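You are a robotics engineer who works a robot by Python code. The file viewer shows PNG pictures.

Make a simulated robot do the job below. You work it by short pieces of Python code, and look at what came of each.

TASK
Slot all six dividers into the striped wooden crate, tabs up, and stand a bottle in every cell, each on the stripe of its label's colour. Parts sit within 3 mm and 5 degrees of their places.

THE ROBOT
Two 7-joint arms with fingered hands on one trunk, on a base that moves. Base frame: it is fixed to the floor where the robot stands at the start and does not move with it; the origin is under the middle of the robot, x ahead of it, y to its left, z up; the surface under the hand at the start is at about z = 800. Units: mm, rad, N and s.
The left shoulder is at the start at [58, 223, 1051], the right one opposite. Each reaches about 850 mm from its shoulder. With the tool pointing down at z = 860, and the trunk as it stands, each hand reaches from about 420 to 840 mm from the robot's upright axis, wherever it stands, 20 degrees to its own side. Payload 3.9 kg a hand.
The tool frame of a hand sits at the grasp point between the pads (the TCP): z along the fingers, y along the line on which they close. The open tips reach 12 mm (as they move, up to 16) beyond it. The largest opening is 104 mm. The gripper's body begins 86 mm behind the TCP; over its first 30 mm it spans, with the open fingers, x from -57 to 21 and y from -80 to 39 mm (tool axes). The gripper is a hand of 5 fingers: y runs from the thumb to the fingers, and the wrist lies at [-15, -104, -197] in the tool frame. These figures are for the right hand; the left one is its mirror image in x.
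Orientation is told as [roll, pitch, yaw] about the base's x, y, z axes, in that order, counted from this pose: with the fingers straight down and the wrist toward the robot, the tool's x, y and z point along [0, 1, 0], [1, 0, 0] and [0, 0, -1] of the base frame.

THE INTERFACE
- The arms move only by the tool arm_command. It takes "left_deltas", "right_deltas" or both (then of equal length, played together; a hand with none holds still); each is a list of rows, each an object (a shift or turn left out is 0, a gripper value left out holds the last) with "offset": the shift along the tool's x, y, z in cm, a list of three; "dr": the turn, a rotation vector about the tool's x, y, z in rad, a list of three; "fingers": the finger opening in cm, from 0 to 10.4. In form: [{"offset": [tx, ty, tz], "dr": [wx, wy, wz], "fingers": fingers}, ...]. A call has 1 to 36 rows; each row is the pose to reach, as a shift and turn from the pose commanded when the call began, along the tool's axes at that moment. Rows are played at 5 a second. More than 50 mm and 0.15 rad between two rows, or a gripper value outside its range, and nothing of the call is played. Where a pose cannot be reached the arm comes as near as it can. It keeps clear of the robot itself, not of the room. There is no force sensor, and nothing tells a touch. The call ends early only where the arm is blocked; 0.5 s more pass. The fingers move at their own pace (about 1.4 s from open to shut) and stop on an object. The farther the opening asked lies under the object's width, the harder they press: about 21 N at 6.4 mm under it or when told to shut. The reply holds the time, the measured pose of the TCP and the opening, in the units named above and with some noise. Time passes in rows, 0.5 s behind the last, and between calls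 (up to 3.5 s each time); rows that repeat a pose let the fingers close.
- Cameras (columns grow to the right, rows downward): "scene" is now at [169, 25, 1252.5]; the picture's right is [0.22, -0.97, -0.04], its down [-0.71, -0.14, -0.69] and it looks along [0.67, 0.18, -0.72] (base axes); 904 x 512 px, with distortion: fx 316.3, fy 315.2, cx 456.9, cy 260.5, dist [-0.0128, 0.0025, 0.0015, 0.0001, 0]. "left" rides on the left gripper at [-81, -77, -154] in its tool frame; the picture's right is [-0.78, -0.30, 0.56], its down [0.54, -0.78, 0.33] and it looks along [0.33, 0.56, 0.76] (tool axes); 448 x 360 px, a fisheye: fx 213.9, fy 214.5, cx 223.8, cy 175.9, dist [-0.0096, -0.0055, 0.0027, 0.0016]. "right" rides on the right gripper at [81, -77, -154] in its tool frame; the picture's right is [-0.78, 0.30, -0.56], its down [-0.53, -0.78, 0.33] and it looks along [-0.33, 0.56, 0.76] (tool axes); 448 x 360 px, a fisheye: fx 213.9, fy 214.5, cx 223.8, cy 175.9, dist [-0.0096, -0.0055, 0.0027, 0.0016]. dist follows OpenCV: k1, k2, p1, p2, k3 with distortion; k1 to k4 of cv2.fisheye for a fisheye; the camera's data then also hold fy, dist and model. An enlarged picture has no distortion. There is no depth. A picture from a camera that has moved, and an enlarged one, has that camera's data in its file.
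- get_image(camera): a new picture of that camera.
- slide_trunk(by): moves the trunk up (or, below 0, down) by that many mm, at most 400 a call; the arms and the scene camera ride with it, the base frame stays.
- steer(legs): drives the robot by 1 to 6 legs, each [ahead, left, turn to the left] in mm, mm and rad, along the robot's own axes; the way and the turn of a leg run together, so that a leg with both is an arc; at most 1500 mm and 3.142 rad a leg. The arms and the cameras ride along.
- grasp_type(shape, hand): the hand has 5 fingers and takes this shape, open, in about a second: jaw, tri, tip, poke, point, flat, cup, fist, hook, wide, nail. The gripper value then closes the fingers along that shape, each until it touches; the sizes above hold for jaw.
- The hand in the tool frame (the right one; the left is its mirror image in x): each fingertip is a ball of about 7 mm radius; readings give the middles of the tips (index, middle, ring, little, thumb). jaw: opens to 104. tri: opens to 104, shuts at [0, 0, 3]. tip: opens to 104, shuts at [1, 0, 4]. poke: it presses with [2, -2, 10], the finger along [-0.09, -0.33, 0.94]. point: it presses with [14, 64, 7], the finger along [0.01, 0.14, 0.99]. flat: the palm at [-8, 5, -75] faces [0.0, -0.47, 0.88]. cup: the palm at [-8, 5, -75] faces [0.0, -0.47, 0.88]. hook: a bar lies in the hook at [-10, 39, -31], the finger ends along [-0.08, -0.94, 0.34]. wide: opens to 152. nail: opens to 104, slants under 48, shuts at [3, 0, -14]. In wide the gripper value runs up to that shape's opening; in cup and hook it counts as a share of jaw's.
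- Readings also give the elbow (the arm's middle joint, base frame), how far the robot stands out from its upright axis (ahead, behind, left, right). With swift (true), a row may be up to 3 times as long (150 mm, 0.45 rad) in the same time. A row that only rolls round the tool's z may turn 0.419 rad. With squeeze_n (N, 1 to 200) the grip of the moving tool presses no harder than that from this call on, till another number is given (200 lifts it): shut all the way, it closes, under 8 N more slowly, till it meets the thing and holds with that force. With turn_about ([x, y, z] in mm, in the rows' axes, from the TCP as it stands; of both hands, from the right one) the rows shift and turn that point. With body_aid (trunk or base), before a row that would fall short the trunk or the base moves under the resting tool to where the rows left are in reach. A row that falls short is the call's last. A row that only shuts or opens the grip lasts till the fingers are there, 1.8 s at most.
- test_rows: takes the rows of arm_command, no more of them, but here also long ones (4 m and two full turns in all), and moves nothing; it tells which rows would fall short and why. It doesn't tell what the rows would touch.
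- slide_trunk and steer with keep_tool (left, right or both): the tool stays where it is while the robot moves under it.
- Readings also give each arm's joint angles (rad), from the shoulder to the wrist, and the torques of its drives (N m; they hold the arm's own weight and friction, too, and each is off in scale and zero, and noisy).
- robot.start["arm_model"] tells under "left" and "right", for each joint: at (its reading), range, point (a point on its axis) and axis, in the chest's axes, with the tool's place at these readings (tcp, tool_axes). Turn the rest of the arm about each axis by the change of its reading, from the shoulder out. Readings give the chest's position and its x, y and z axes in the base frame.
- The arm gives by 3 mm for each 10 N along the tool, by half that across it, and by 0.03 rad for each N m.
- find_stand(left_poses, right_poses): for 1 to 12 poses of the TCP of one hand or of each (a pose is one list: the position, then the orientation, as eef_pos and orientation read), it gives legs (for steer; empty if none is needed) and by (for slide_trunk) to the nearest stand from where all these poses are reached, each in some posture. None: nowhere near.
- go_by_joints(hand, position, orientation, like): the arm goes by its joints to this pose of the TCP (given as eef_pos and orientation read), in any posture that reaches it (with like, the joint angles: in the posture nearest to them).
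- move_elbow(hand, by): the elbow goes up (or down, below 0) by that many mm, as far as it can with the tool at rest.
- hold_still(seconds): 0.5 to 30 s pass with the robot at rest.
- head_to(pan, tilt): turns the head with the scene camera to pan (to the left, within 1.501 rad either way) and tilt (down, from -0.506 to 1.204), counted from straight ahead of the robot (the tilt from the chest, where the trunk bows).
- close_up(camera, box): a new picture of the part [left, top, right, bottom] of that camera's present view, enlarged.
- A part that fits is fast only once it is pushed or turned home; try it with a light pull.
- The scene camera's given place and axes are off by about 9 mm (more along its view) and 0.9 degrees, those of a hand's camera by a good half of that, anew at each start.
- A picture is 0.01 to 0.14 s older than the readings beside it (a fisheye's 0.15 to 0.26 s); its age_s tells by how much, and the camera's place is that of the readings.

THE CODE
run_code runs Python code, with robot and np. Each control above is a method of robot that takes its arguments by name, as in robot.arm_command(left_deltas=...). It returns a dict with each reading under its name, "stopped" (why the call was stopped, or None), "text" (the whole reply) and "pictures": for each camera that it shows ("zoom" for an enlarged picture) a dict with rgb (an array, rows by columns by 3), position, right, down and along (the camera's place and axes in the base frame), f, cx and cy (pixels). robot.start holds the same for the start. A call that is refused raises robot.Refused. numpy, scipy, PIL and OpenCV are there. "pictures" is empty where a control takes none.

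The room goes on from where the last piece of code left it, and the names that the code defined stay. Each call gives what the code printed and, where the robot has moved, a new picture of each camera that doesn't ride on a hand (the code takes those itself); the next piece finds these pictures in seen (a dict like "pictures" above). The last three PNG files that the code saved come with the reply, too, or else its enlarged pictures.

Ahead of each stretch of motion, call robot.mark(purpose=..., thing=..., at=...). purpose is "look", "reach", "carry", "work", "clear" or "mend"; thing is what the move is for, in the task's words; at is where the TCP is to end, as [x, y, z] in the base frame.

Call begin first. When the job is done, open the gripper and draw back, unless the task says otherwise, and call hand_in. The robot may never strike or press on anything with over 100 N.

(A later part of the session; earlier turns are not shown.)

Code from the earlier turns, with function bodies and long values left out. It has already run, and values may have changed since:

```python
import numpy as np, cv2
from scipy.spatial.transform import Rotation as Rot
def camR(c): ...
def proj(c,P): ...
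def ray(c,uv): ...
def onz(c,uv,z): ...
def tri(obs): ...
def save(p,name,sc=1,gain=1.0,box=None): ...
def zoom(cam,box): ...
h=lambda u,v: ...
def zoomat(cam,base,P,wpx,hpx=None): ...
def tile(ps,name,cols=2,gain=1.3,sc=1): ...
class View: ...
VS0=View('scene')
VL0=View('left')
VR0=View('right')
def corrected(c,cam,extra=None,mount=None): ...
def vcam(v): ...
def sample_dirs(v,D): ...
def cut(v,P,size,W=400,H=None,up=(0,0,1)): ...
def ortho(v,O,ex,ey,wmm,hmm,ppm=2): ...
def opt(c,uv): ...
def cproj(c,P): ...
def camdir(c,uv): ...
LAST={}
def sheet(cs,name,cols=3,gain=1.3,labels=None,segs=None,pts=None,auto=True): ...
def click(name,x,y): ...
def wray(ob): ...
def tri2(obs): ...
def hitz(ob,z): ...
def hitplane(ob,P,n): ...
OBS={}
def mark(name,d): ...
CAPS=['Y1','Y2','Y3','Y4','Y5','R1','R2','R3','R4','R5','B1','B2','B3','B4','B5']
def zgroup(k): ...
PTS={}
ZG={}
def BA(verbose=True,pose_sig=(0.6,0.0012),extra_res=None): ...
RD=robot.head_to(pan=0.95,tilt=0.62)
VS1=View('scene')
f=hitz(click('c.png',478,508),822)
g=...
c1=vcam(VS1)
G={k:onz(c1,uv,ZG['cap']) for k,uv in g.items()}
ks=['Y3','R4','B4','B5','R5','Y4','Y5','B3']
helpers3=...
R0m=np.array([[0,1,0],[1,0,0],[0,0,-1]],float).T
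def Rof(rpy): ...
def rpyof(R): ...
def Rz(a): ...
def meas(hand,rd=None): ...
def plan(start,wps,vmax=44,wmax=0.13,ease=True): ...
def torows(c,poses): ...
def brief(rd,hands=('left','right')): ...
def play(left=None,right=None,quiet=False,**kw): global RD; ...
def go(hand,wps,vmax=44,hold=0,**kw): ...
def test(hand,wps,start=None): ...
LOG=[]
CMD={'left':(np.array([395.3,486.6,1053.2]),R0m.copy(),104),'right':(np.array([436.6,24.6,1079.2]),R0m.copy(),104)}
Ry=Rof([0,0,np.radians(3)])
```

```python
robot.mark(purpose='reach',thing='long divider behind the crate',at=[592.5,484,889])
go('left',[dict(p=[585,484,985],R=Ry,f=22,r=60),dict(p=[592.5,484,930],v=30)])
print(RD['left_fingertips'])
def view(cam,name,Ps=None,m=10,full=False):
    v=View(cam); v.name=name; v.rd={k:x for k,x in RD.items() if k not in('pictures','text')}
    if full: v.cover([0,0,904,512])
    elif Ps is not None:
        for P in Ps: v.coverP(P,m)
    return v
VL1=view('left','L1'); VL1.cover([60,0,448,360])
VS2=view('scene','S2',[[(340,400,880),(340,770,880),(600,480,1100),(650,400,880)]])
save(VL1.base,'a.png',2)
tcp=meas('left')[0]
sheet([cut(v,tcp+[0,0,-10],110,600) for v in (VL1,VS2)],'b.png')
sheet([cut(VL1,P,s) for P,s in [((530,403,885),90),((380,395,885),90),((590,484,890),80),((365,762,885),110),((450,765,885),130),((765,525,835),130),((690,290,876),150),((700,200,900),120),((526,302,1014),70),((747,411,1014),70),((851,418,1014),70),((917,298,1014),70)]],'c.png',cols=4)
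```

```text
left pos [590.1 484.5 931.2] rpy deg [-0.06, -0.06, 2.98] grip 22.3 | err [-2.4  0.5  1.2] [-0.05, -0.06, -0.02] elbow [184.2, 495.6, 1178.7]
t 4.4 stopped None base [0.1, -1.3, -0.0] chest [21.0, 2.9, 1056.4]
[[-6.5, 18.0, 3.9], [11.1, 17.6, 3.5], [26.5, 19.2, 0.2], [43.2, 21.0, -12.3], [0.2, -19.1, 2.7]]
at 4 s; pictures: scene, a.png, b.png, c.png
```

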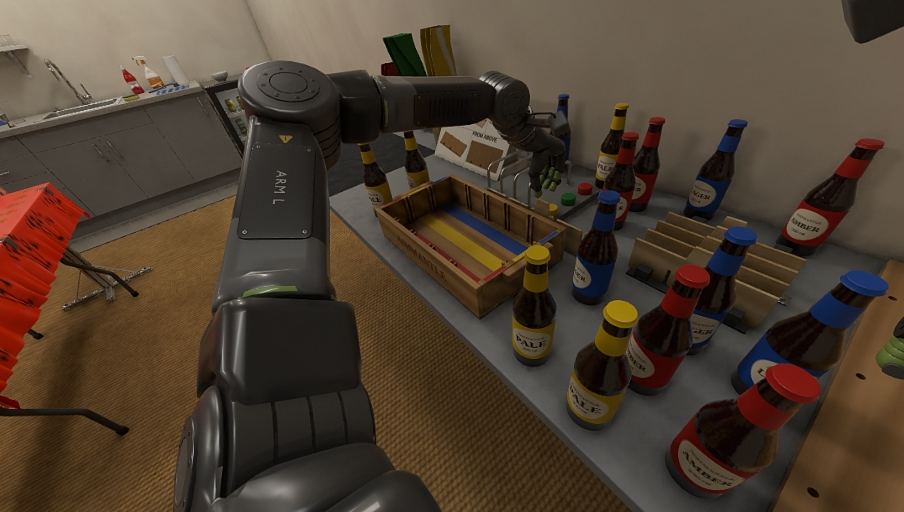

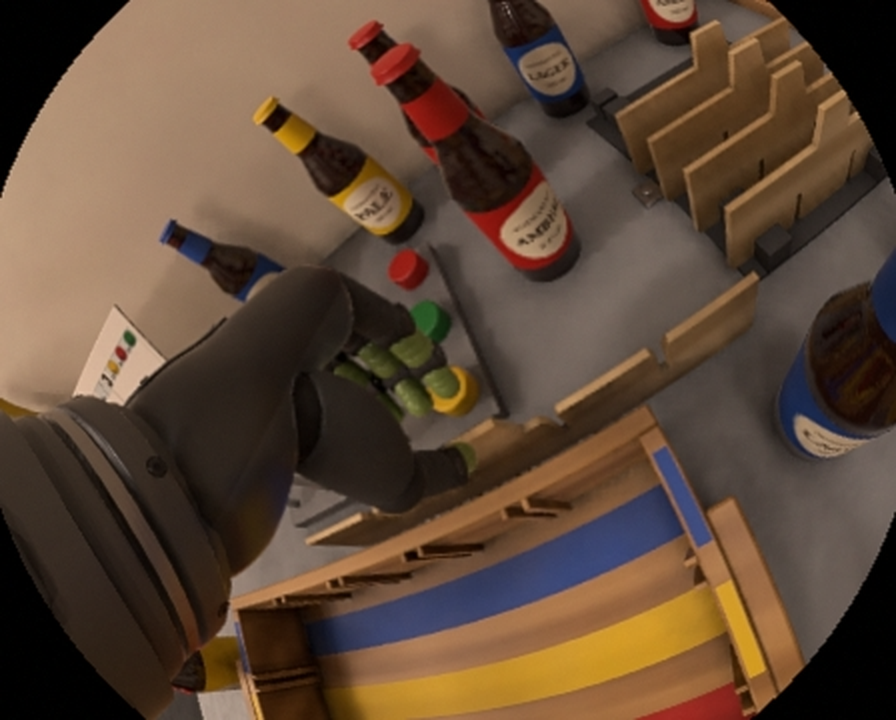

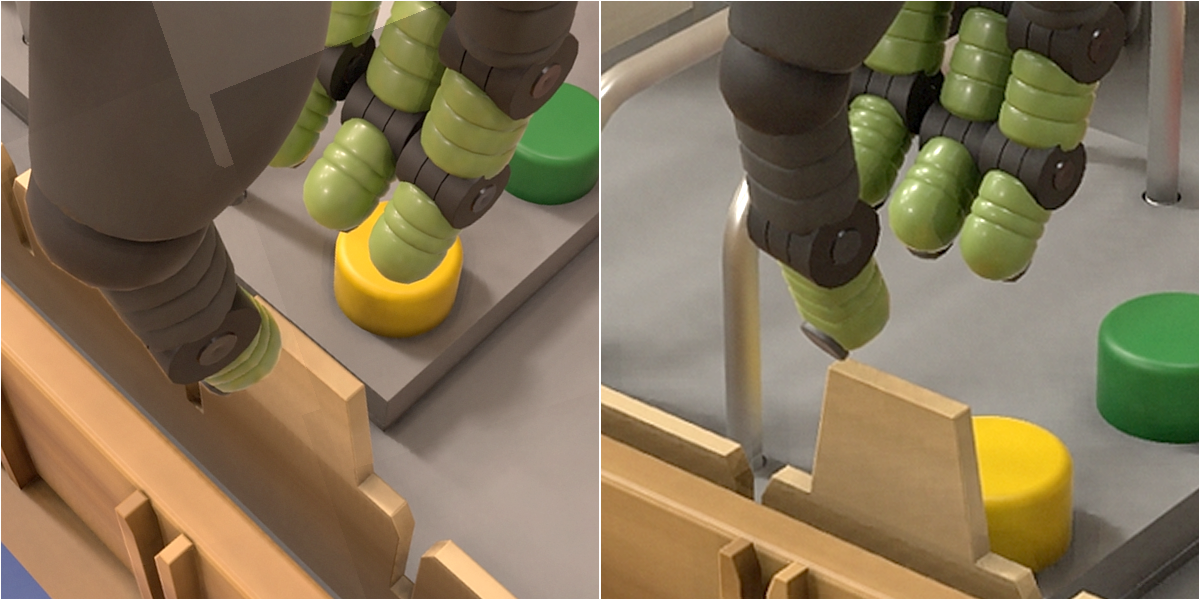

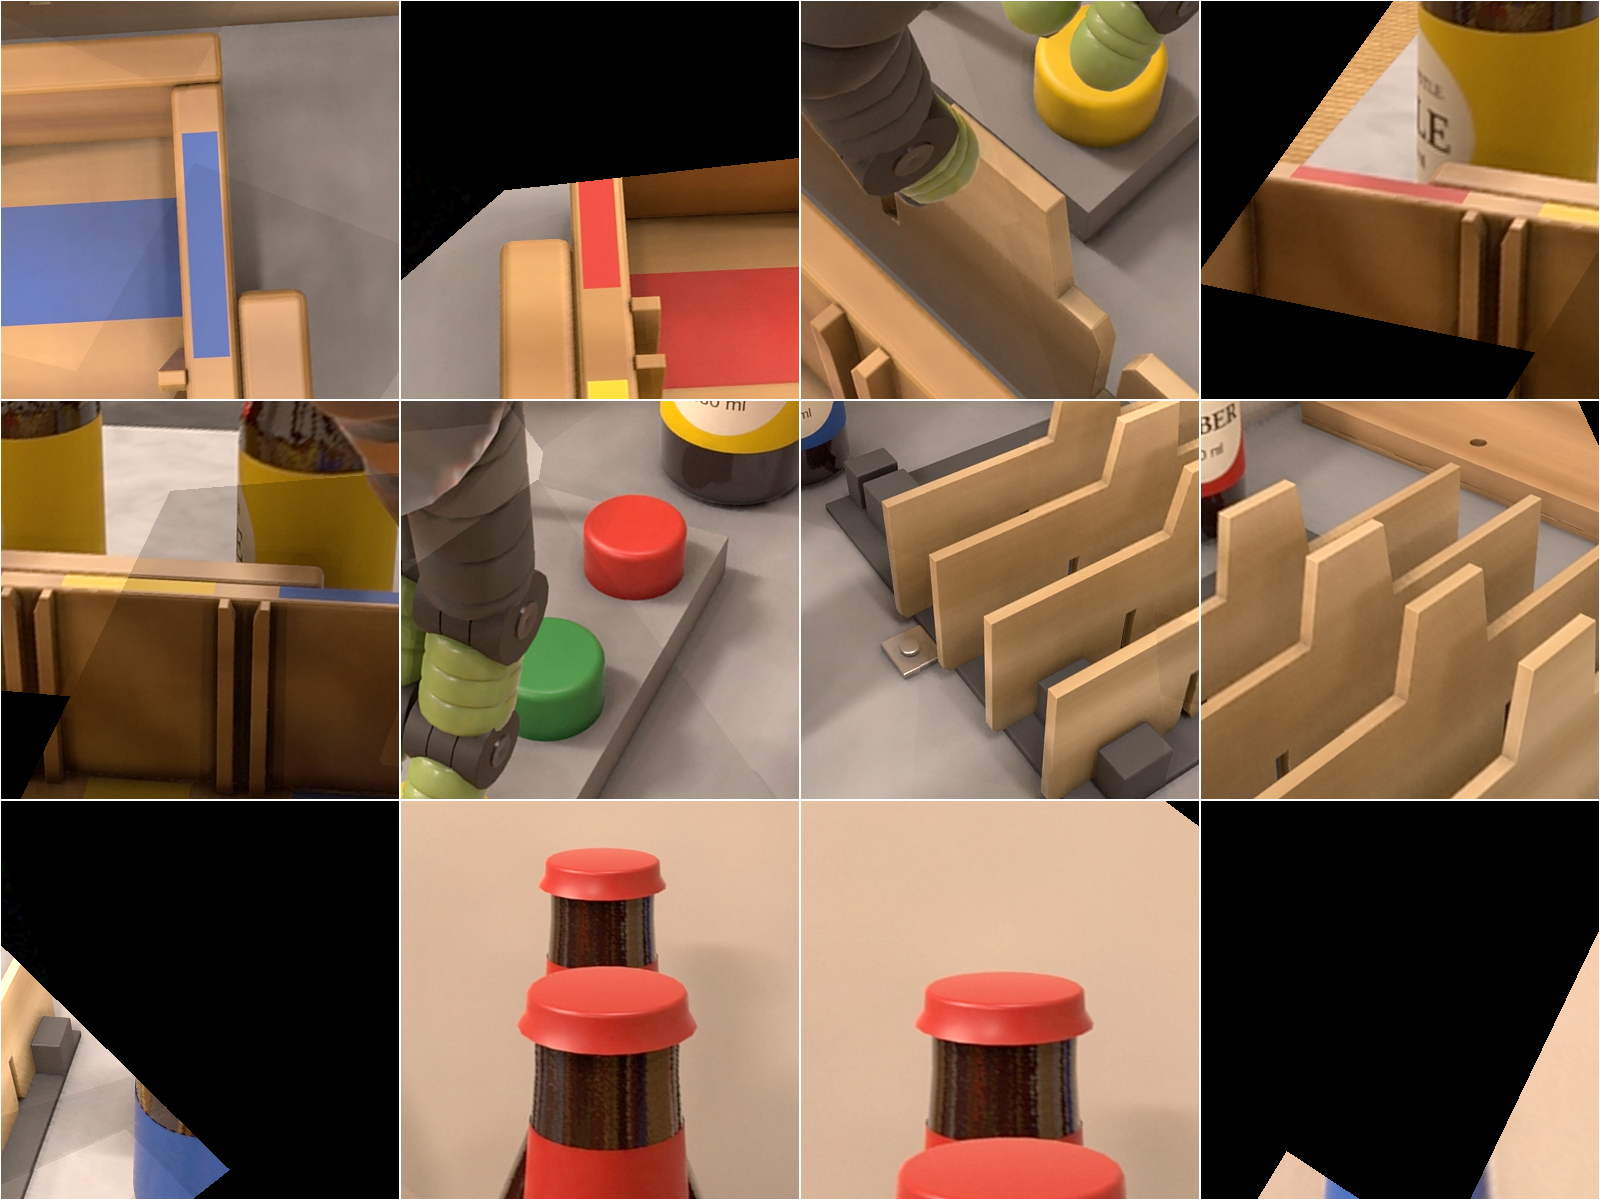

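```python
mark('c.png',{'cr_Rb_bi':[(182,133)],'cr_Rb_bo':[(217,131)],'cr_Rb_fi':[(194,358)],'cr_Rb_fo':[(230,357)],'cr_Rr_bi':[(620,287)],'cr_Rr_bo':[(584,289)],'cr_Ry_fo':[(588,381)],'cr_Ry_fi':[(627,379)],
'L1_tab_fr':[(1049,206)],'L1_tab_br':[(1063,195)],'cr_Lr_fi':[(1291,177)],'cr_Lr_bi':[(1465,202)],'cr_Ly_fi':[(1538,215),(62,588)],'cr_Ly_bi':[(216,593)],'cr_Lb_fi':[(280,597)],
'knobR':[(635,529)],'D4_l':[(891,508)],'D3_l':[(937,562)],'D2_l':[(992,624)],'D1_l':[(1056,694)],'D4_tl':[(1226,517)],'D4_tr':[(1295,485)],'D3_tl':[(1317,561)],'D3_tr':[(1384,525)],'D2_tl':[(1417,611)],'D2_tr':[(1483,570)],'D1_tl':[(1532,668)],'D1_tr':[(1595,622)],
'R3':[(608,989)],'R4':[(1005,988)]})
mark('b.png',{'L1_tab_fl':[(829,369)],'L1_tab_fr':[(951,417)],'L1_tab_br':[(970,406)],'knobG':[(1166,333)],'tipI1':[(408,245),(997,246)],'tipM1':[(340,194),(924,216)],'hubI1':[(483,191),(1066,176)],'hubT1':[(216,349),(844,245)],'hubP1':[(546,81),(1099,45)]})
OBS['knobG']=OBS['knobG'][:3]
OBS['D2_tl']=[o for o in OBS['D2_tl'] if o[0] is not VL0]; OBS['D1_tl']=[o for o in OBS['D1_tl'] if o[0] is not VL0]
p,R=meas('left'); KNOWN={'tipI1':p+R@np.array(RD['left_fingertips'][0]),'tipM1':p+R@np.array(RD['left_fingertips'][1])}
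def exres(P,Z): return np.concatenate([(P[k]-KNOWN[k])/1.5 for k in KNOWN])
BA(False)
for k in KNOWN: print(k,PTS[k]-KNOWN[k])
BA(True,extra_res=exres)
for k in KNOWN: print(k,PTS[k]-KNOWN[k])
```

```text
rms 0.39 bad [('cr_Rb_bi', 'S0', np.float64(1.1)), ('D4_l', 'S1', np.float64(1.2)), ('D3_tl', 'L0', np.float64(1.9))]
scene [-0.8 -2.1 -8.2] [0.23, 0.18, -1.18] sd [1.1 2.1 1.9] [0.06, 0.13, 0.12]
left [ 1.5  3.  -9.6] [0.46, 0.48, -0.12] sd [1.9 1.8 2.8] [0.11, 0.08, 0.13]
right [1.2 2.1 4.2] [-0.27, 0.27, 0.27] sd [1.9 1.6 2.2] [0.12, 0.11, 0.14]
{'board': np.float64(822.6), 'cap': np.float64(1017.5), 'dtab': np.float64(908.2), 'dtop': np.float64(879.0), 'knob': np.float64(840.2), 'ltab': np.float64(904.3), 'rim': np.float64(888.8)}
tipI1 [-0.7 -5.4  2.8]
tipM1 [-1.1 -6.8  3.6]
rms 0.4 bad [('cr_Rb_bi', 'S0', np.float64(1.1)), ('D4_l', 'S1', np.float64(1.2)), ('D3_tl', 'L0', np.float64(1.9))]
scene [-1.6 -1.6 -7.1] [0.21, 0.03, -1.31] sd [1.  1.1 1.3] [0.05, 0.09, 0.09]
left [-0.6  5.3 -6.9] [0.35, 0.42, -0.25] sd [1.  1.  1.5] [0.09, 0.08, 0.11]
right [-0.7  0.9  4.9] [-0.18, 0.19, 0.13] sd [1.2 1.1 1.2] [0.1, 0.09, 0.11]
{'board': np.float64(819.2), 'cap': np.float64(1015.1), 'dtab': np.float64(905.3), 'dtop': np.float64(876.0), 'knob': np.float64(836.9), 'ltab': np.float64(901.4), 'rim': np.float64(885.8)}
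cr_Rb_bi [544.9 408.6 885.7] [1.  1.  1.3]
cr_Rb_bo [545.  401.2 885.9] [1.  1.  1.3]
cr_Rr_fi [353.6 398.7 885.8] [0.9 1.  1.3]
cr_Rr_fo [353.7 391.  885.8] [0.9 1.  1.3]
L1_tab_fl [587.7 501.8 901.3] [1.1 1.2 1.3]
L1_tab_fr [590.1 472.4 901.2] [1.1 1.2 1.3]
L1_tab_br [594.1 472.8 901.5] [1.1 1.1 1.3]
D1_l [640.5 299.3 875.9] [1.2 1.  1.3]
D2_l [679.7 301.4 875.9] [1.2 1.1 1.3]
D3_l [719.3 303.3 875.9] [1.3 1.1 1.4]
D4_l [758.6 304.9 876. ] [1.4 1.2 1.4]
D1_tl [645.4 207.6 905.3] [1.2 1.  1.3]
D4_tl [765.9 214.6 905.2] [1.4 1.1 1.3]
D4_tr [766.6 184.2 905.3] [1.5 1.2 1.3]
D2_tl [685.2 210.  905.4] [1.3 1.1 1.3]
D2_tr [686.5 180.1 905.2] [1.3 1.1 1.3]
D3_tl [725.2 212.4 905.4] [1.4 1.1 1.3]
D3_tr [726.4 181.8 905.3] [1.4 1.1 1.3]
knobG [730.4 527.1 836.9] [1.5 1.4 1.5]
knobR [799.9 531.  836.9] [1.7 1.5 1.5]
B1 [ 524.6  303.3 1015.3] [1.  0.9 1.2]
B2 [ 551.1  148.1 1015.2] [1.1 0.9 1.2]
R3 [ 744.7  411.9 1015.2] [1.4 1.2 1.2]
R1 [ 447.6  149.8 1015. ] [1.  0.9 1.2]
Y2 [ 350.4  167.  1015. ] [0.9 0.9 1.2]
Y1 [ 356.1  282.4 1015.2] [0.9 0.9 1.2]
R2 [ 386.8   46.7 1015. ] [1.  1.  1.2]
B3 [ 549.2   45.2 1015.2] [1.2 1.  1.2]
h0 [ 356.1 -110.9  819.2] [1.2 1.3 1.7]
h1 [ 364.2 -270.5  819.2] [1.4 1.8 1.7]
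h2 [452.4 -36.  819.2] [1.2 1.2 1.7]
h5 [850.8 -15.5 819.2] [2.3 1.4 1.7]
h6 [954.1 -80.3 819.2] [2.8 1.6 1.7]
cr_Lr_fi [334.6 758.1 885.9] [1.2 1.7 1.3]
cr_Lr_fo [334.1 766.  885.8] [1.3 1.7 1.3]
cr_Lr_bi [384.4 761.8 885.8] [1.2 1.7 1.3]
cr_Lr_bo [383.8 768.3 885.8] [1.3 1.7 1.3]
cr_Ly_fi [405.1 761.9 885.7] [1.2 1.7 1.3]
cr_Ly_bi [455.3 764.7 885.8] [1.3 1.7 1.3]
cr_Lb_fi [475.8 765.9 885.8] [1.3 1.7 1.3]
L1_l_f [578.2 662.7 871.6] [1.6 1.8 1.7]
cr_Rb_fi [495.  406.1 885.8] [1.  1.  1.3]
cr_Rb_fo [495.1 398.5 885.9] [1.  1.  1.3]
cr_Rr_bi [403.6 401.2 885.8] [0.9 1.  1.3]
cr_Rr_bo [404.1 393.7 885.8] [0.9 1.  1.3]
cr_Lb_bi [525.7 769.1 885.8] [1.5 2.  1.3]
cr_Ry_fo [424.7 394.8 885.7] [0.9 1.  1.3]
cr_Ry_fi [424.5 402.6 885.9] [0.9 1.  1.3]
Y3 [ 896.3  531.9 1015.1] [1.9 1.6 1.2]
R4 [ 848.4  419.2 1015.2] [1.7 1.4 1.2]
B4 [ 891.1  703.1 1015.1] [2.1 2.  1.2]
B5 [ 914.2  299.3 1015.1] [1.9 1.4 1.2]
Y4 [ 481.4  854.1 1015.1] [1.8 2.9 1.2]
Y5 [ 363.5  868.3 1015.1] [1.6 3.  1.2]
R5 [ 924.   123.4 1015.1] [2.3 1.4 1.2]
D1_tr [646.1 178.7 905.3] [1.2 1.2 1.3]
tipI1 [608.7 478.4 927.2] [1.  1.1 1.1]
tipM1 [607.2 495.  927.9] [1.  1.1 1.1]
hubI1 [619.  471.8 940. ] [1.3 1.2 1.5]
hubT1 [560.7 472.5 949.1] [1.1 1.2 1.4]
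hubP1 [622.7 467.2 966.8] [1.5 1.3 1.5]
S0 [-0.4 -0.  -0.2] [0.01, -0.01, -0.01]
L0 [-0.  -0.4 -1.8] [-0.06, 0.04, 0.01]
R0 [-0.   0.   0.1] [-0.01, 0.01, 0.01]
S1 [0.2 0.  0.1] [-0.0, -0.01, -0.0]
L1 [-0.   0.6  1.3] [0.08, -0.02, -0.02]
S2 [0.2 0.  0. ] [-0.0, 0.02, -0.0]
tipI1 [ 0.2 -0.5 -0.1]
tipM1 [ 0.1 -1.5  0.2]
at 4 s; pictures: none, as the robot has not moved
```

```python
np.set_printoptions(precision=2)
def camtool(v,hand):
    p,R=meas(hand,v.rd); return R.T@(v.base['position']-p), np.degrees(Rot.from_matrix(camR(v.base)@R).as_rotvec())
VL0.rd=VR0.rd=VS0.rd={k:x for k,x in robot.start.items() if k not in('pictures','text')}
print(camtool(VL0,'left'),camtool(VL1,'left'),camtool(VR0,'right'))
print([ (t['position'].tolist(),t['along'].tolist()) for t in VL1.tiles[::8]])
for i in range(3):
    r=robot.get_image(camera='left'); print(r['text'],r['pictures']['left']['position'])
r=robot.get_image(camera='right'); print(r['pictures']['right']['position'],RD['right_eef_pos'])
np.set_printoptions(precision=1)
```

```text
(array([ -82.55,  -77.65, -153.24]), array([ 38.69,  38.5 , 143.57])) (array([ -84.39,  -76.43, -154.89]), array([ 38.68,  38.26, 143.61])) (array([  82.39,  -76.16, -156.39]), array([  38.54,  -38.46, -143.63]))
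[([518.0, 396.4, 1086.1], [0.5363, 0.3631, -0.7619]), ([518.0, 396.4, 1086.1], [0.5363, 0.3631, -0.7619]), ([518.0, 396.4, 1086.1], [0.5363, 0.3631, -0.7619]), ([518.0, 396.4, 1086.1], [0.5363, 0.3631, -0.7619])]
taken [ 518.   396.4 1086.1]
taken [ 518.   396.4 1086.1]
taken [ 518.   396.4 1086.1]
[ 360.7  107.3 1235.5] [436.5, 24.5, 1079.2]
at 4 s; pictures: none, as the robot has not moved
```

```python
import copy
for v in (VL0,VL1,VR0): v.pos_given=v.base['position'].copy()
def use_tcp(v,on=True):
    if on:
        p,R=meas(v.cam,v.rd); v.base['position']=p+R@np.array([-82.5 if v.cam=='left' else 82.4,-77,-154.5])
    else: v.base['position']=v.pos_given.copy()
for v in (VL0,VL1,VR0): use_tcp(v)
BA(False,extra_res=exres)
for v in (VS0,VL0,VR0,VS1,VL1,VS2): print(v.name,v.extra[:3],np.degrees(v.extra[3:]).round(2).tolist())
for k in ('L1_tab_fl','L1_tab_fr','L1_tab_br','cr_Lr_fi','cr_Rr_fi','cr_Lb_bi','cr_Rb_bi'): print(k,PTS[k])
# FK from the model
def fk(hand,q,rd):
    m=robot.start['arm_model'][hand]
    p=np.array(m['tcp'],float);R=np.array(m['tool_axes'],float).T
    pts=[np.array(x,float) for x in m['point']]
    for i in range(6,-1,-1):
        a=np.array(m['axis'][i]);a/=np.linalg.norm(a);Q=Rot.from_rotvec(a*(q[i]-m['at'][i])).as_matrix();o=np.array(m['point'][i])
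        p=o+Q@(p-o);R=Q@R
        for j in range(i+1,7): pts[j]=o+Q@(pts[j]-o)
    C=np.array(rd['chest axes']).T;c=np.array(rd['chest position'])
    return c+C@p,C@R,[c+C@x for x in pts]
for rd in (VL0.rd,RD): print(fk('left',rd['left_joint angles'],rd)[0],rd['left_eef_pos'])
print(fk('right',RD['right_joint angles'],RD)[0],RD['right_eef_pos'])
```

```text
rms 0.4 bad [('cr_Rb_bi', 'S0', np.float64(1.1)), ('D4_l', 'S1', np.float64(1.2)), ('D3_tl', 'L0', np.float64(1.9))]
scene [-1.4 -1.7 -6.8] [0.21, -0.02, -1.33] sd [1.  1.1 1.3] [0.05, 0.09, 0.09]
left [ 0.6  5.2 -7.3] [0.31, 0.39, -0.26] sd [1.  1.  1.3] [0.09, 0.08, 0.11]
right [ 0.3 -0.3  4.1] [-0.16, 0.15, 0.1] sd [1.2 1.1 1.2] [0.1, 0.09, 0.11]
{'board': np.float64(819.5), 'cap': np.float64(1015.2), 'dtab': np.float64(905.4), 'dtop': np.float64(876.1), 'knob': np.float64(837.2), 'ltab': np.float64(901.6), 'rim': np.float64(886.1)}
S0 [-0.6 -0.1 -0.1] [0.0, -0.01, -0.02]
L0 [ 0.   0.6 -1.1] [-0.08, 0.04, 0.01]
R0 [ 0.  -0.   0.1] [-0.01, 0.01, 0.0]
S1 [0.3 0.  0. ] [0.0, -0.02, -0.0]
L1 [ 0.  -0.4  0.8] [0.1, -0.03, -0.02]
S2 [0.2 0.  0. ] [-0.0, 0.02, 0.0]
L1_tab_fl [587.  501.7 901.6]
L1_tab_fr [589.4 472.4 901.5]
L1_tab_br [593.4 472.7 901.7]
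cr_Lr_fi [334.1 757.8 886.1]
cr_Rr_fi [353.3 398.6 886. ]
cr_Lb_bi [525.  768.9 886.1]
cr_Rb_bi [544.3 408.7 886. ]
[ 394.2  485.1 1054.8] [395.5, 486.8, 1053.2]
[591.2 481.6 932.9] [590.1, 484.5, 931.2]
[ 435.5   23.3 1081.1] [436.5, 24.5, 1079.2]
at 4 s; pictures: none, as the robot has not moved
```

```python
def aim(hand,p=None,R=None):
    """command that should give the measured pose p,R, given the present offset"""
    pm,Rm=meas(hand); d={}
    if p is not None: d['p']=CMD[hand][0]+np.array(p,float)-pm
    if R is not None: d['R']=R@Rm.T@CMD[hand][1]
    return d
go('left',[dict(**aim('left',[590.6,485.5,891],Rof([0,0,np.radians(3.2)])),f=16,v=16)])
print(RD['left_fingertips'])
def hview(hand,name,Ps=None,m=10,box=None):
    v=view(hand,name,Ps,m); v.pos_given=v.base['position'].copy()
    if box: v.cover(box)
    use_tcp(v); return v
tcp=meas('left')[0]
Va=hview('left','La',[[tcp]],25); Vb=view('scene','Sa',[[tcp]],20)
sheet([cut(v,tcp,100,600) for v in (Va,Vb)],'a.png')
```

```text
left pos [591.3 482.8 892. ] rpy deg [-0.06, 0.11, 2.86] grip 17.3 | err [-1.7 -2.2  2.2] [-0.12, 0.05, -0.36] elbow [191.3, 498.7, 1165.7]
t 5.6 stopped None base [0.1, -1.3, -0.0] chest [21.1, 3.0, 1056.4]
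[[-6.2, 13.4, 2.9], [10.9, 15.7, 3.7], [26.1, 16.4, 0.0], [43.0, 17.9, -11.5], [-0.6, -12.1, 1.3]]
at 6 s; pictures: scene, a.png
```

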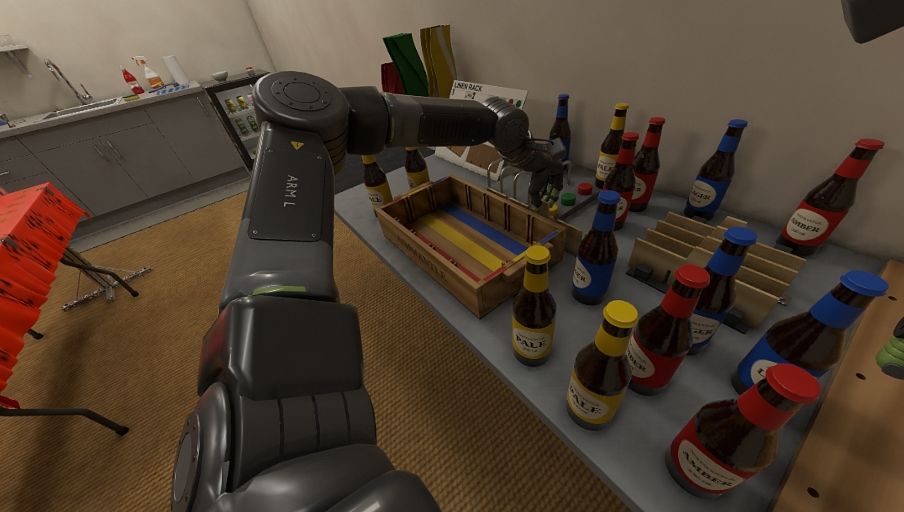

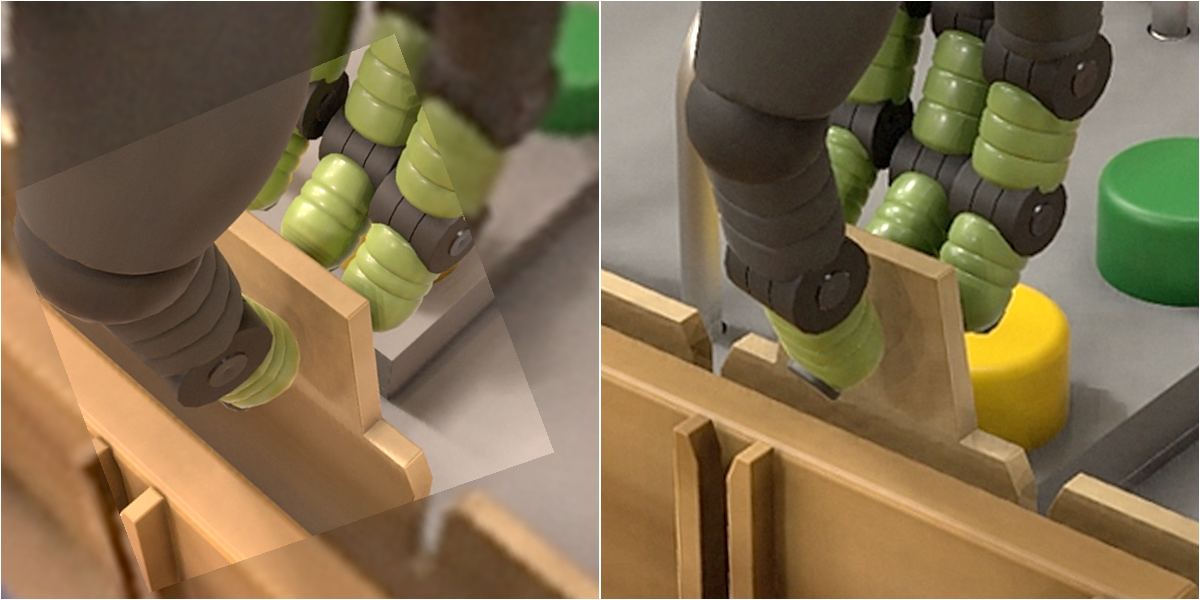

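```python
a=aim('left',[590.6,485,891.5]); Rc=CMD['left'][1]
play(left=[(a['p'],Rc,12),(a['p'],Rc,0),(a['p'],Rc,0)])
print(RD['left_fingertips'])
tcp=meas('left')[0]
Va=hview('left','La',[[tcp],[(600,310,840)],[(580,660,860)]],25); Vb=view('scene','Sa',[[tcp,(600,310,840),(580,660,860)]],20)
sheet([cut(v,P,100,500) for v in (Va,Vb) for P in (tcp,(600,315,840),(580,655,860))],'a.png')
```

```text
left pos [591.4 485.1 890.1] rpy deg [-0.06, 0.11, 2.86] grip 0.4 | err [-0.9 -2.1  0.8] [-0.12, 0.05, -0.36] elbow [191.5, 501.0, 1166.7]
t 7.5 stopped None base [0.1, -1.3, -0.0] chest [21.2, 3.0, 1056.4]
[[-9.9, 6.9, 3.6], [10.3, 8.2, 5.0], [26.7, 1.9, 0.0], [42.5, 4.9, -12.2], [-0.5, -6.5, 1.6]]
at 8 s; pictures: scene, a.png
```

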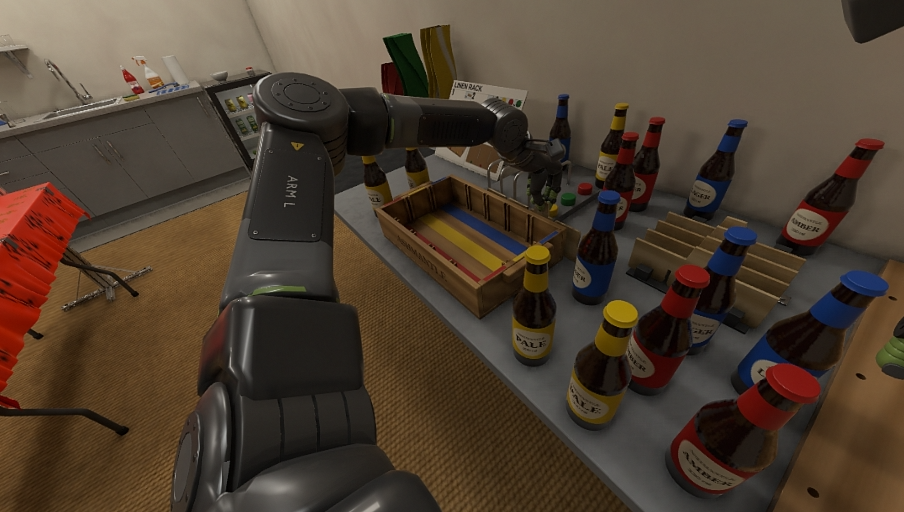

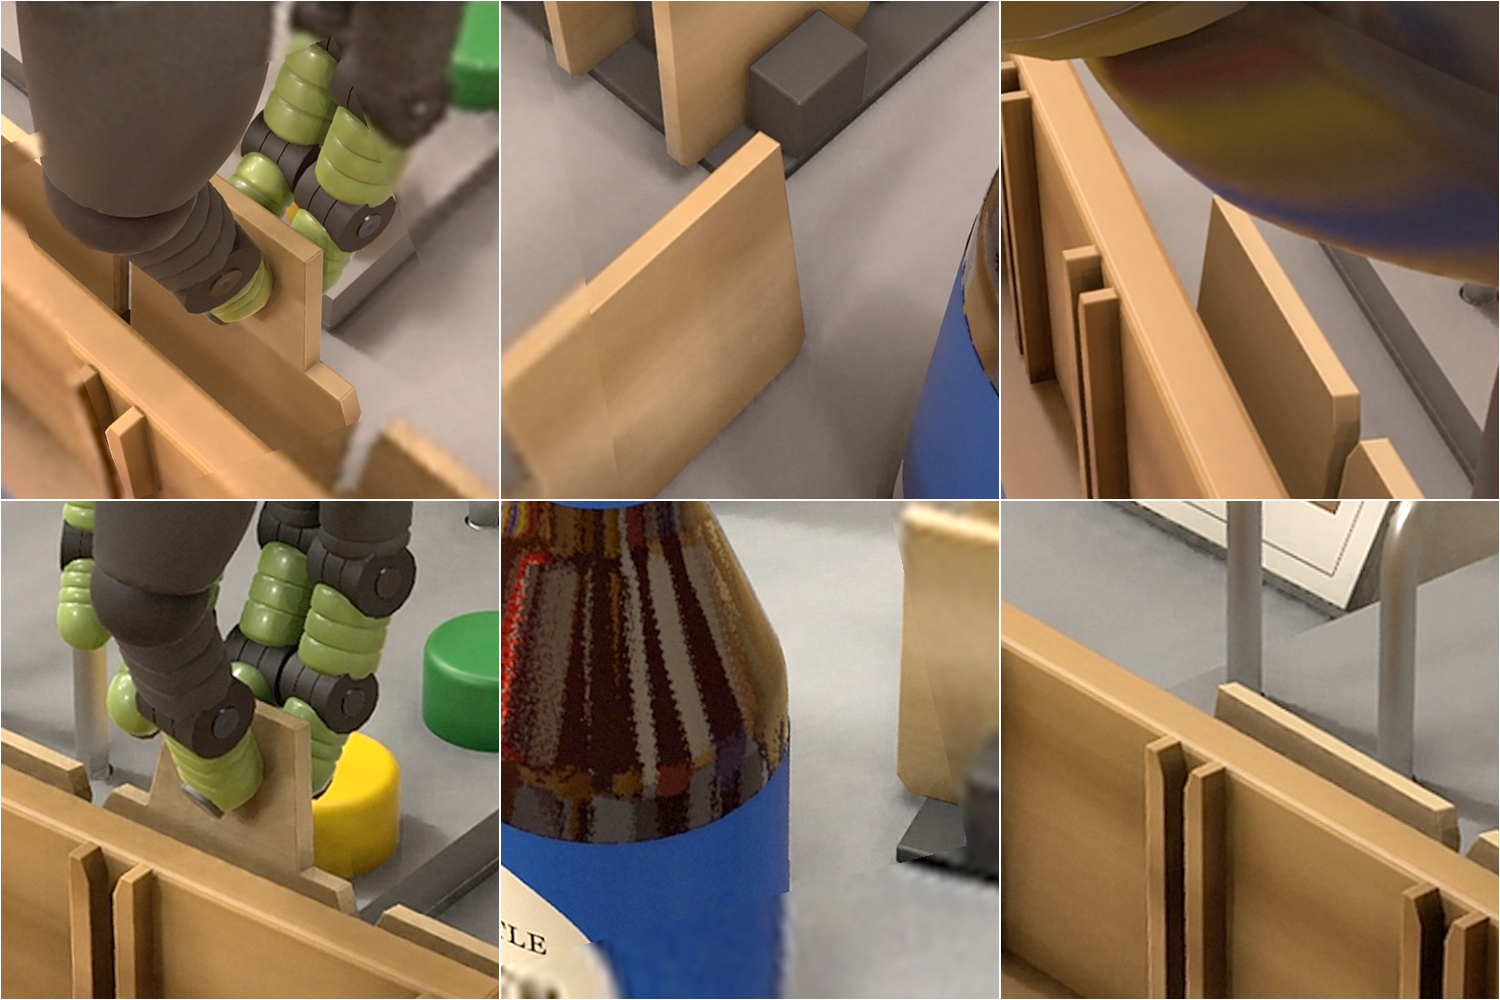

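```python
sheet([cut(v,P,s,400) for P,s in [((599,315,845),100),((596,380,860),70),((592,455,870),70)] for v in (VS0,VL0,VR0,VL1)],'b.png',cols=4)
sheet([cut(VL1,(580,655,860),80,500),cut(VL1,(584,590,860),80,500),cut(VS0,(500,-370,850),420,500)],'c.png',cols=3)
LAST['held1']=LAST['a.png']
```

```text
at 8 s; pictures: b.png, c.png
```

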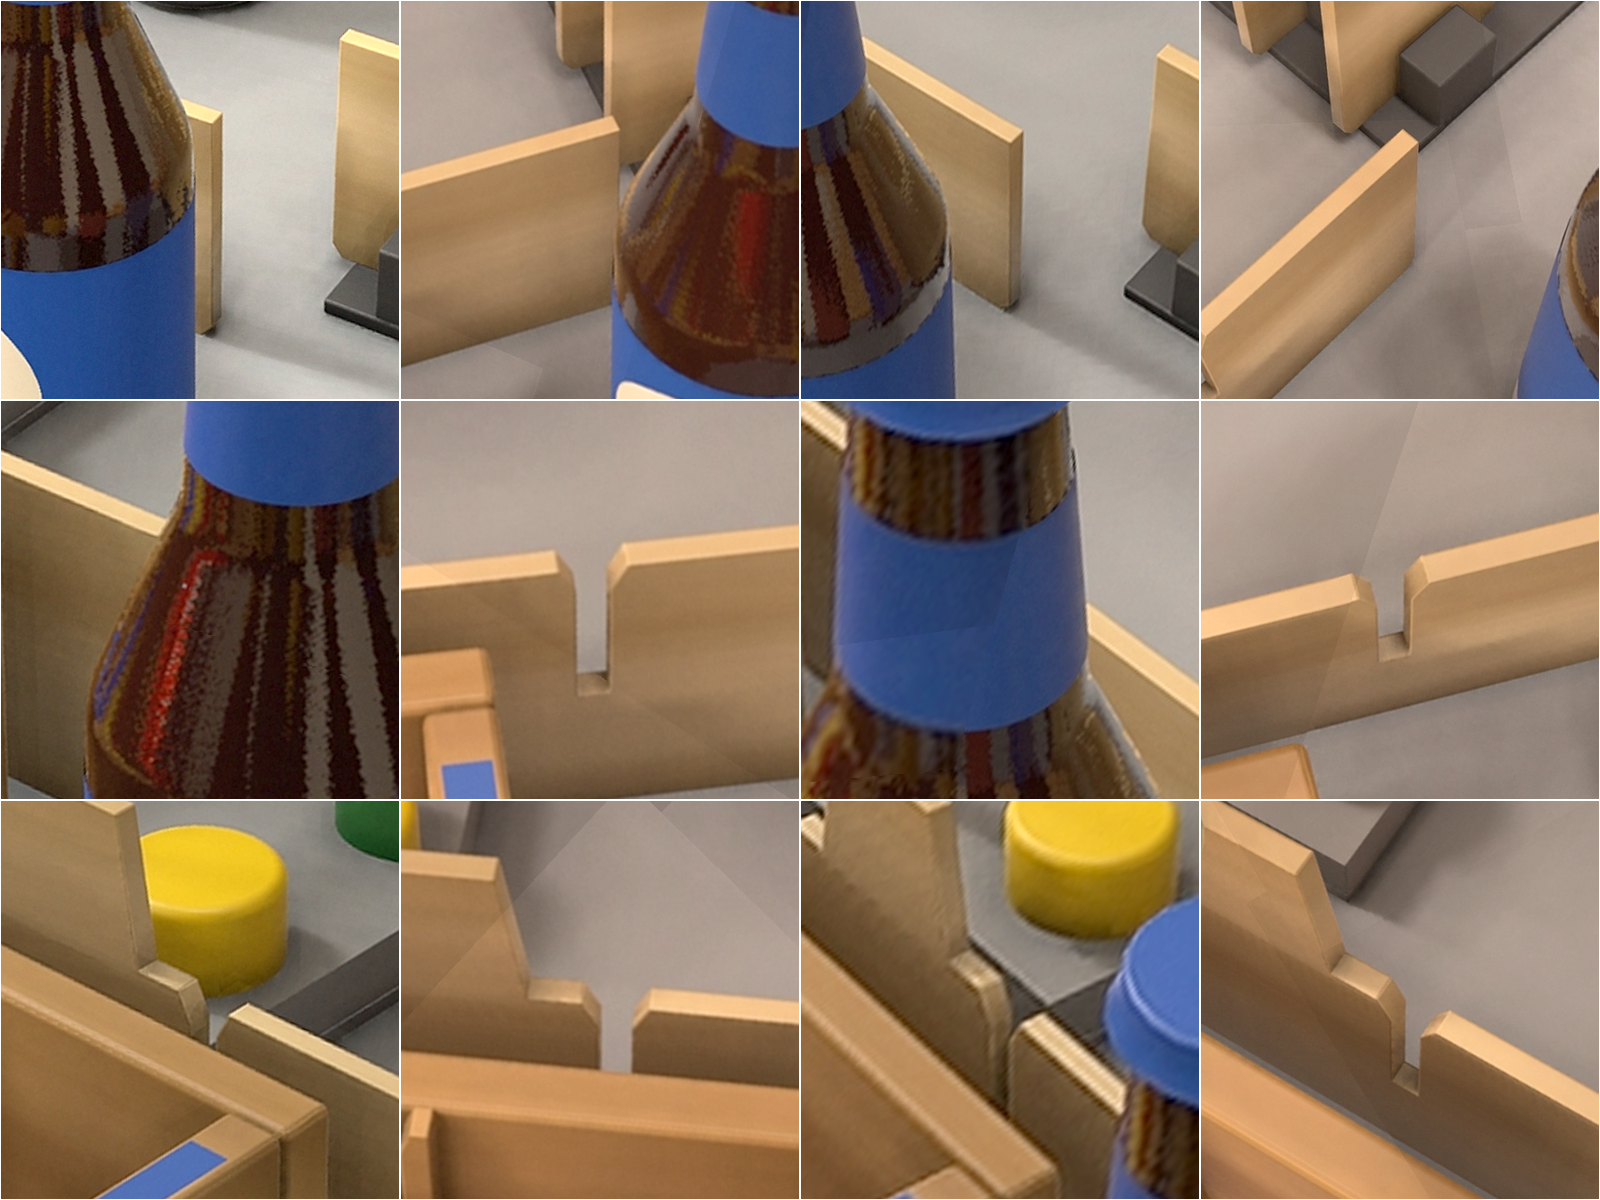

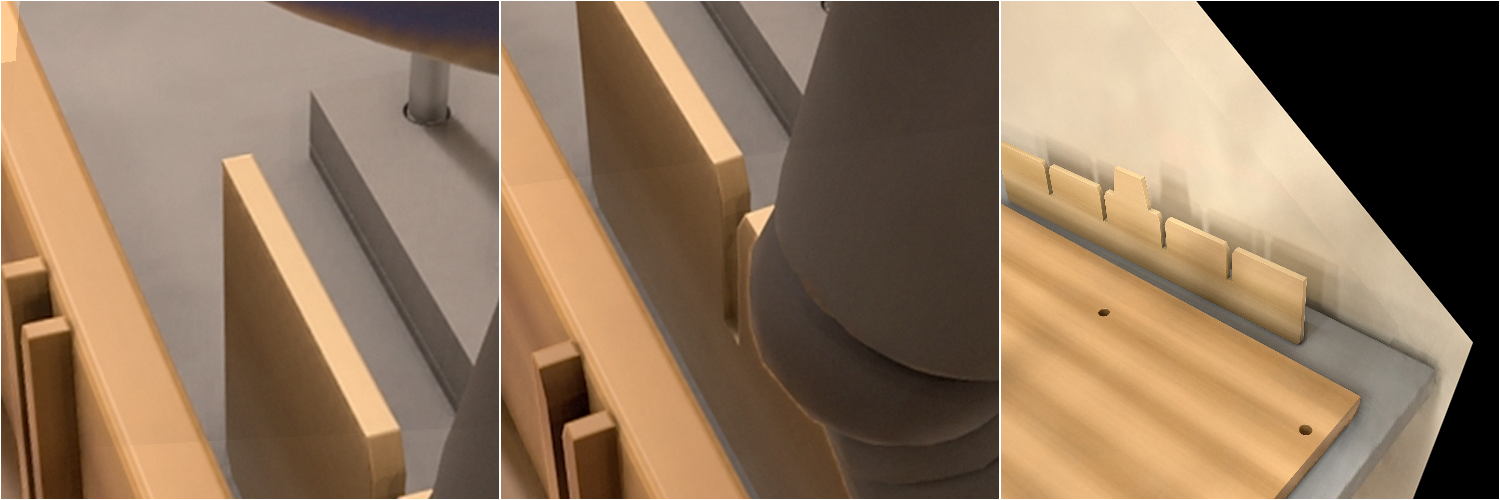

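```python
mark('b.png',{'L1_r_f':[(213,122),(620,129),(1011,142),(1418,144)],'L1_r_b':[(222,112),(611,116),(1023,130),(1403,129)],
'L1_bot_f':[(204,335),(1003,310)],'L1_botc_f':[(213,325),(1011,299),(1415,262)],
'L1_s1_ol':[(558,573),(1357,597)],'L1_s1_or':[(628,566),(1427,578)],'L1_s1_bl':[(578,696),(1379,662)],'L1_s1_br':[(609,694),(1411,653)],
'L1_s2_or':[(231,1016),(650,1008),(1021,1030),(1436,1028)],'L1_s2_ol':[(177,990),(582,1001),(1373,996)],'L1_tb_r':[(137,972),(530,999),(950,964),(1330,971)]})
mark('c.png',{'L1_l_f':[(222,159)],'L1_l_b':[(251,154)]})
BA(False,extra_res=exres)
u=PTS['L1_l_f']-PTS['L1_r_f'];Llen=np.linalg.norm(u);u/=Llen;n=np.cross(u,[0,0,1]);c=(PTS['L1_l_f']+PTS['L1_r_f'])/2
print(Llen,np.degrees(np.arctan2(-u[0],u[1])),c)
for k in PTS:
    if k.startswith('L1'): d=PTS[k]-c; print(k,np.array([d@u,d@n,d[2]]),PTS[k])
```

```text
rms 0.42 bad [('cr_Rb_bi', 'S0', np.float64(1.0)), ('D4_l', 'S1', np.float64(1.2)), ('D3_tl', 'L0', np.float64(1.9)), ('L1_botc_f', 'R0', np.float64(1.2)), ('L1_botc_f', 'L1', np.float64(1.8))]
scene [-1.4 -1.5 -6.7] [0.21, -0.03, -1.33] sd [1.  1.1 1.3] [0.05, 0.09, 0.09]
left [ 0.6  5.2 -7.3] [0.29, 0.4, -0.27] sd [1.  1.  1.3] [0.09, 0.08, 0.11]
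right [ 0.4 -0.4  4. ] [-0.17, 0.11, 0.1] sd [1.2 1.1 1.2] [0.1, 0.09, 0.11]
{'board': np.float64(819.7), 'cap': np.float64(1015.2), 'dtab': np.float64(905.4), 'dtop': np.float64(876.2), 'knob': np.float64(837.3), 'ltab': np.float64(901.7), 'rim': np.float64(886.1)}
352.7420450052766 3.2570757516157434 [587.4 486.9 871.8]
L1_tab_fl [15.1  0.2 29.8] [586.8 501.9 901.6]
L1_tab_fr [-14.4   1.   29.7] [589.2 472.5 901.5]
L1_tab_br [-14.4   4.9  30. ] [593.2 472.8 901.8]
L1_l_f [176.4   0.    0.3] [577.4 663.  872.1]
L1_r_f [-176.4    0.    -0.3] [597.4 310.8 871.5]
L1_r_b [-176.3    4.8   -0.2] [602.3 311.2 871.6]
L1_bot_f [-174.6   -0.4  -69.1] [596.9 312.7 802.7]
L1_botc_f [-176.3    0.1  -65.3] [597.6 311.1 806.5]
L1_s1_ol [-99.5   1.   -1.6] [594.  387.7 870.2]
L1_s1_or [-111.8    1.7   -2.6] [595.4 375.4 869.3]
L1_s1_bl [-102.7    0.2  -36. ] [593.5 384.5 835.8]
L1_s1_br [-108.9    0.8  -37.3] [594.4 378.3 834.5]
L1_s2_or [-40.6   0.9  -0.9] [590.6 446.4 871. ]
L1_s2_ol [-28.6  -0.    0.4] [589.  458.3 872.2]
L1_tb_r [-19.4   0.4  -0.5] [588.9 467.6 871.3]
at 8 s; pictures: none, as the robot has not moved
```

```python
robot.mark(purpose='carry',thing='first long divider',at=[476,583.5,903])
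c=CMD['left'][0]
go('left',[dict(p=[c[0],c[1],1000],v=28,r=25),dict(p=[560,540,1000],r=40),dict(p=[477,585.5,995],v=35)],vmax=38,hold=1)
print(RD['left_fingertips'])
tcp=meas('left')[0]
PL=np.array([465.5,762,895]);PR=np.array([484.7,409,895])
Va=hview('left','La',[[tcp],[PL,PL+[0,0,80]],[PR,PR+[0,0,80]]],25); Vb=view('scene','Sa',[[tcp,PL,PR,PL+[0,0,90],PR+[0,0,90]]],20)
sheet([cut(v,P,130,530) for v in (Va,Vb) for P in (tcp,PL+[0,0,35],PR+[0,0,35])],'a.png')
save(Va.base,'b.png',2)
```

```text
left pos [476.6 583.5 996.7] rpy deg [-0.06, 0.06, 2.86] grip 1.1 | err [-0.4 -2.   1.7] [-0.11, -0.01, -0.36] elbow [82.0, 546.9, 1106.6]
t 9.9 stopped None base [0.1, -1.3, -0.0] chest [20.6, 3.4, 1056.4]
[[-3.7, 7.7, 4.4], [9.8, 7.4, 3.6], [26.7, 1.9, 0.0], [42.5, 4.9, -12.2], [0.3, -6.5, 2.0]]
at 10 s; pictures: scene, a.png, b.png
```

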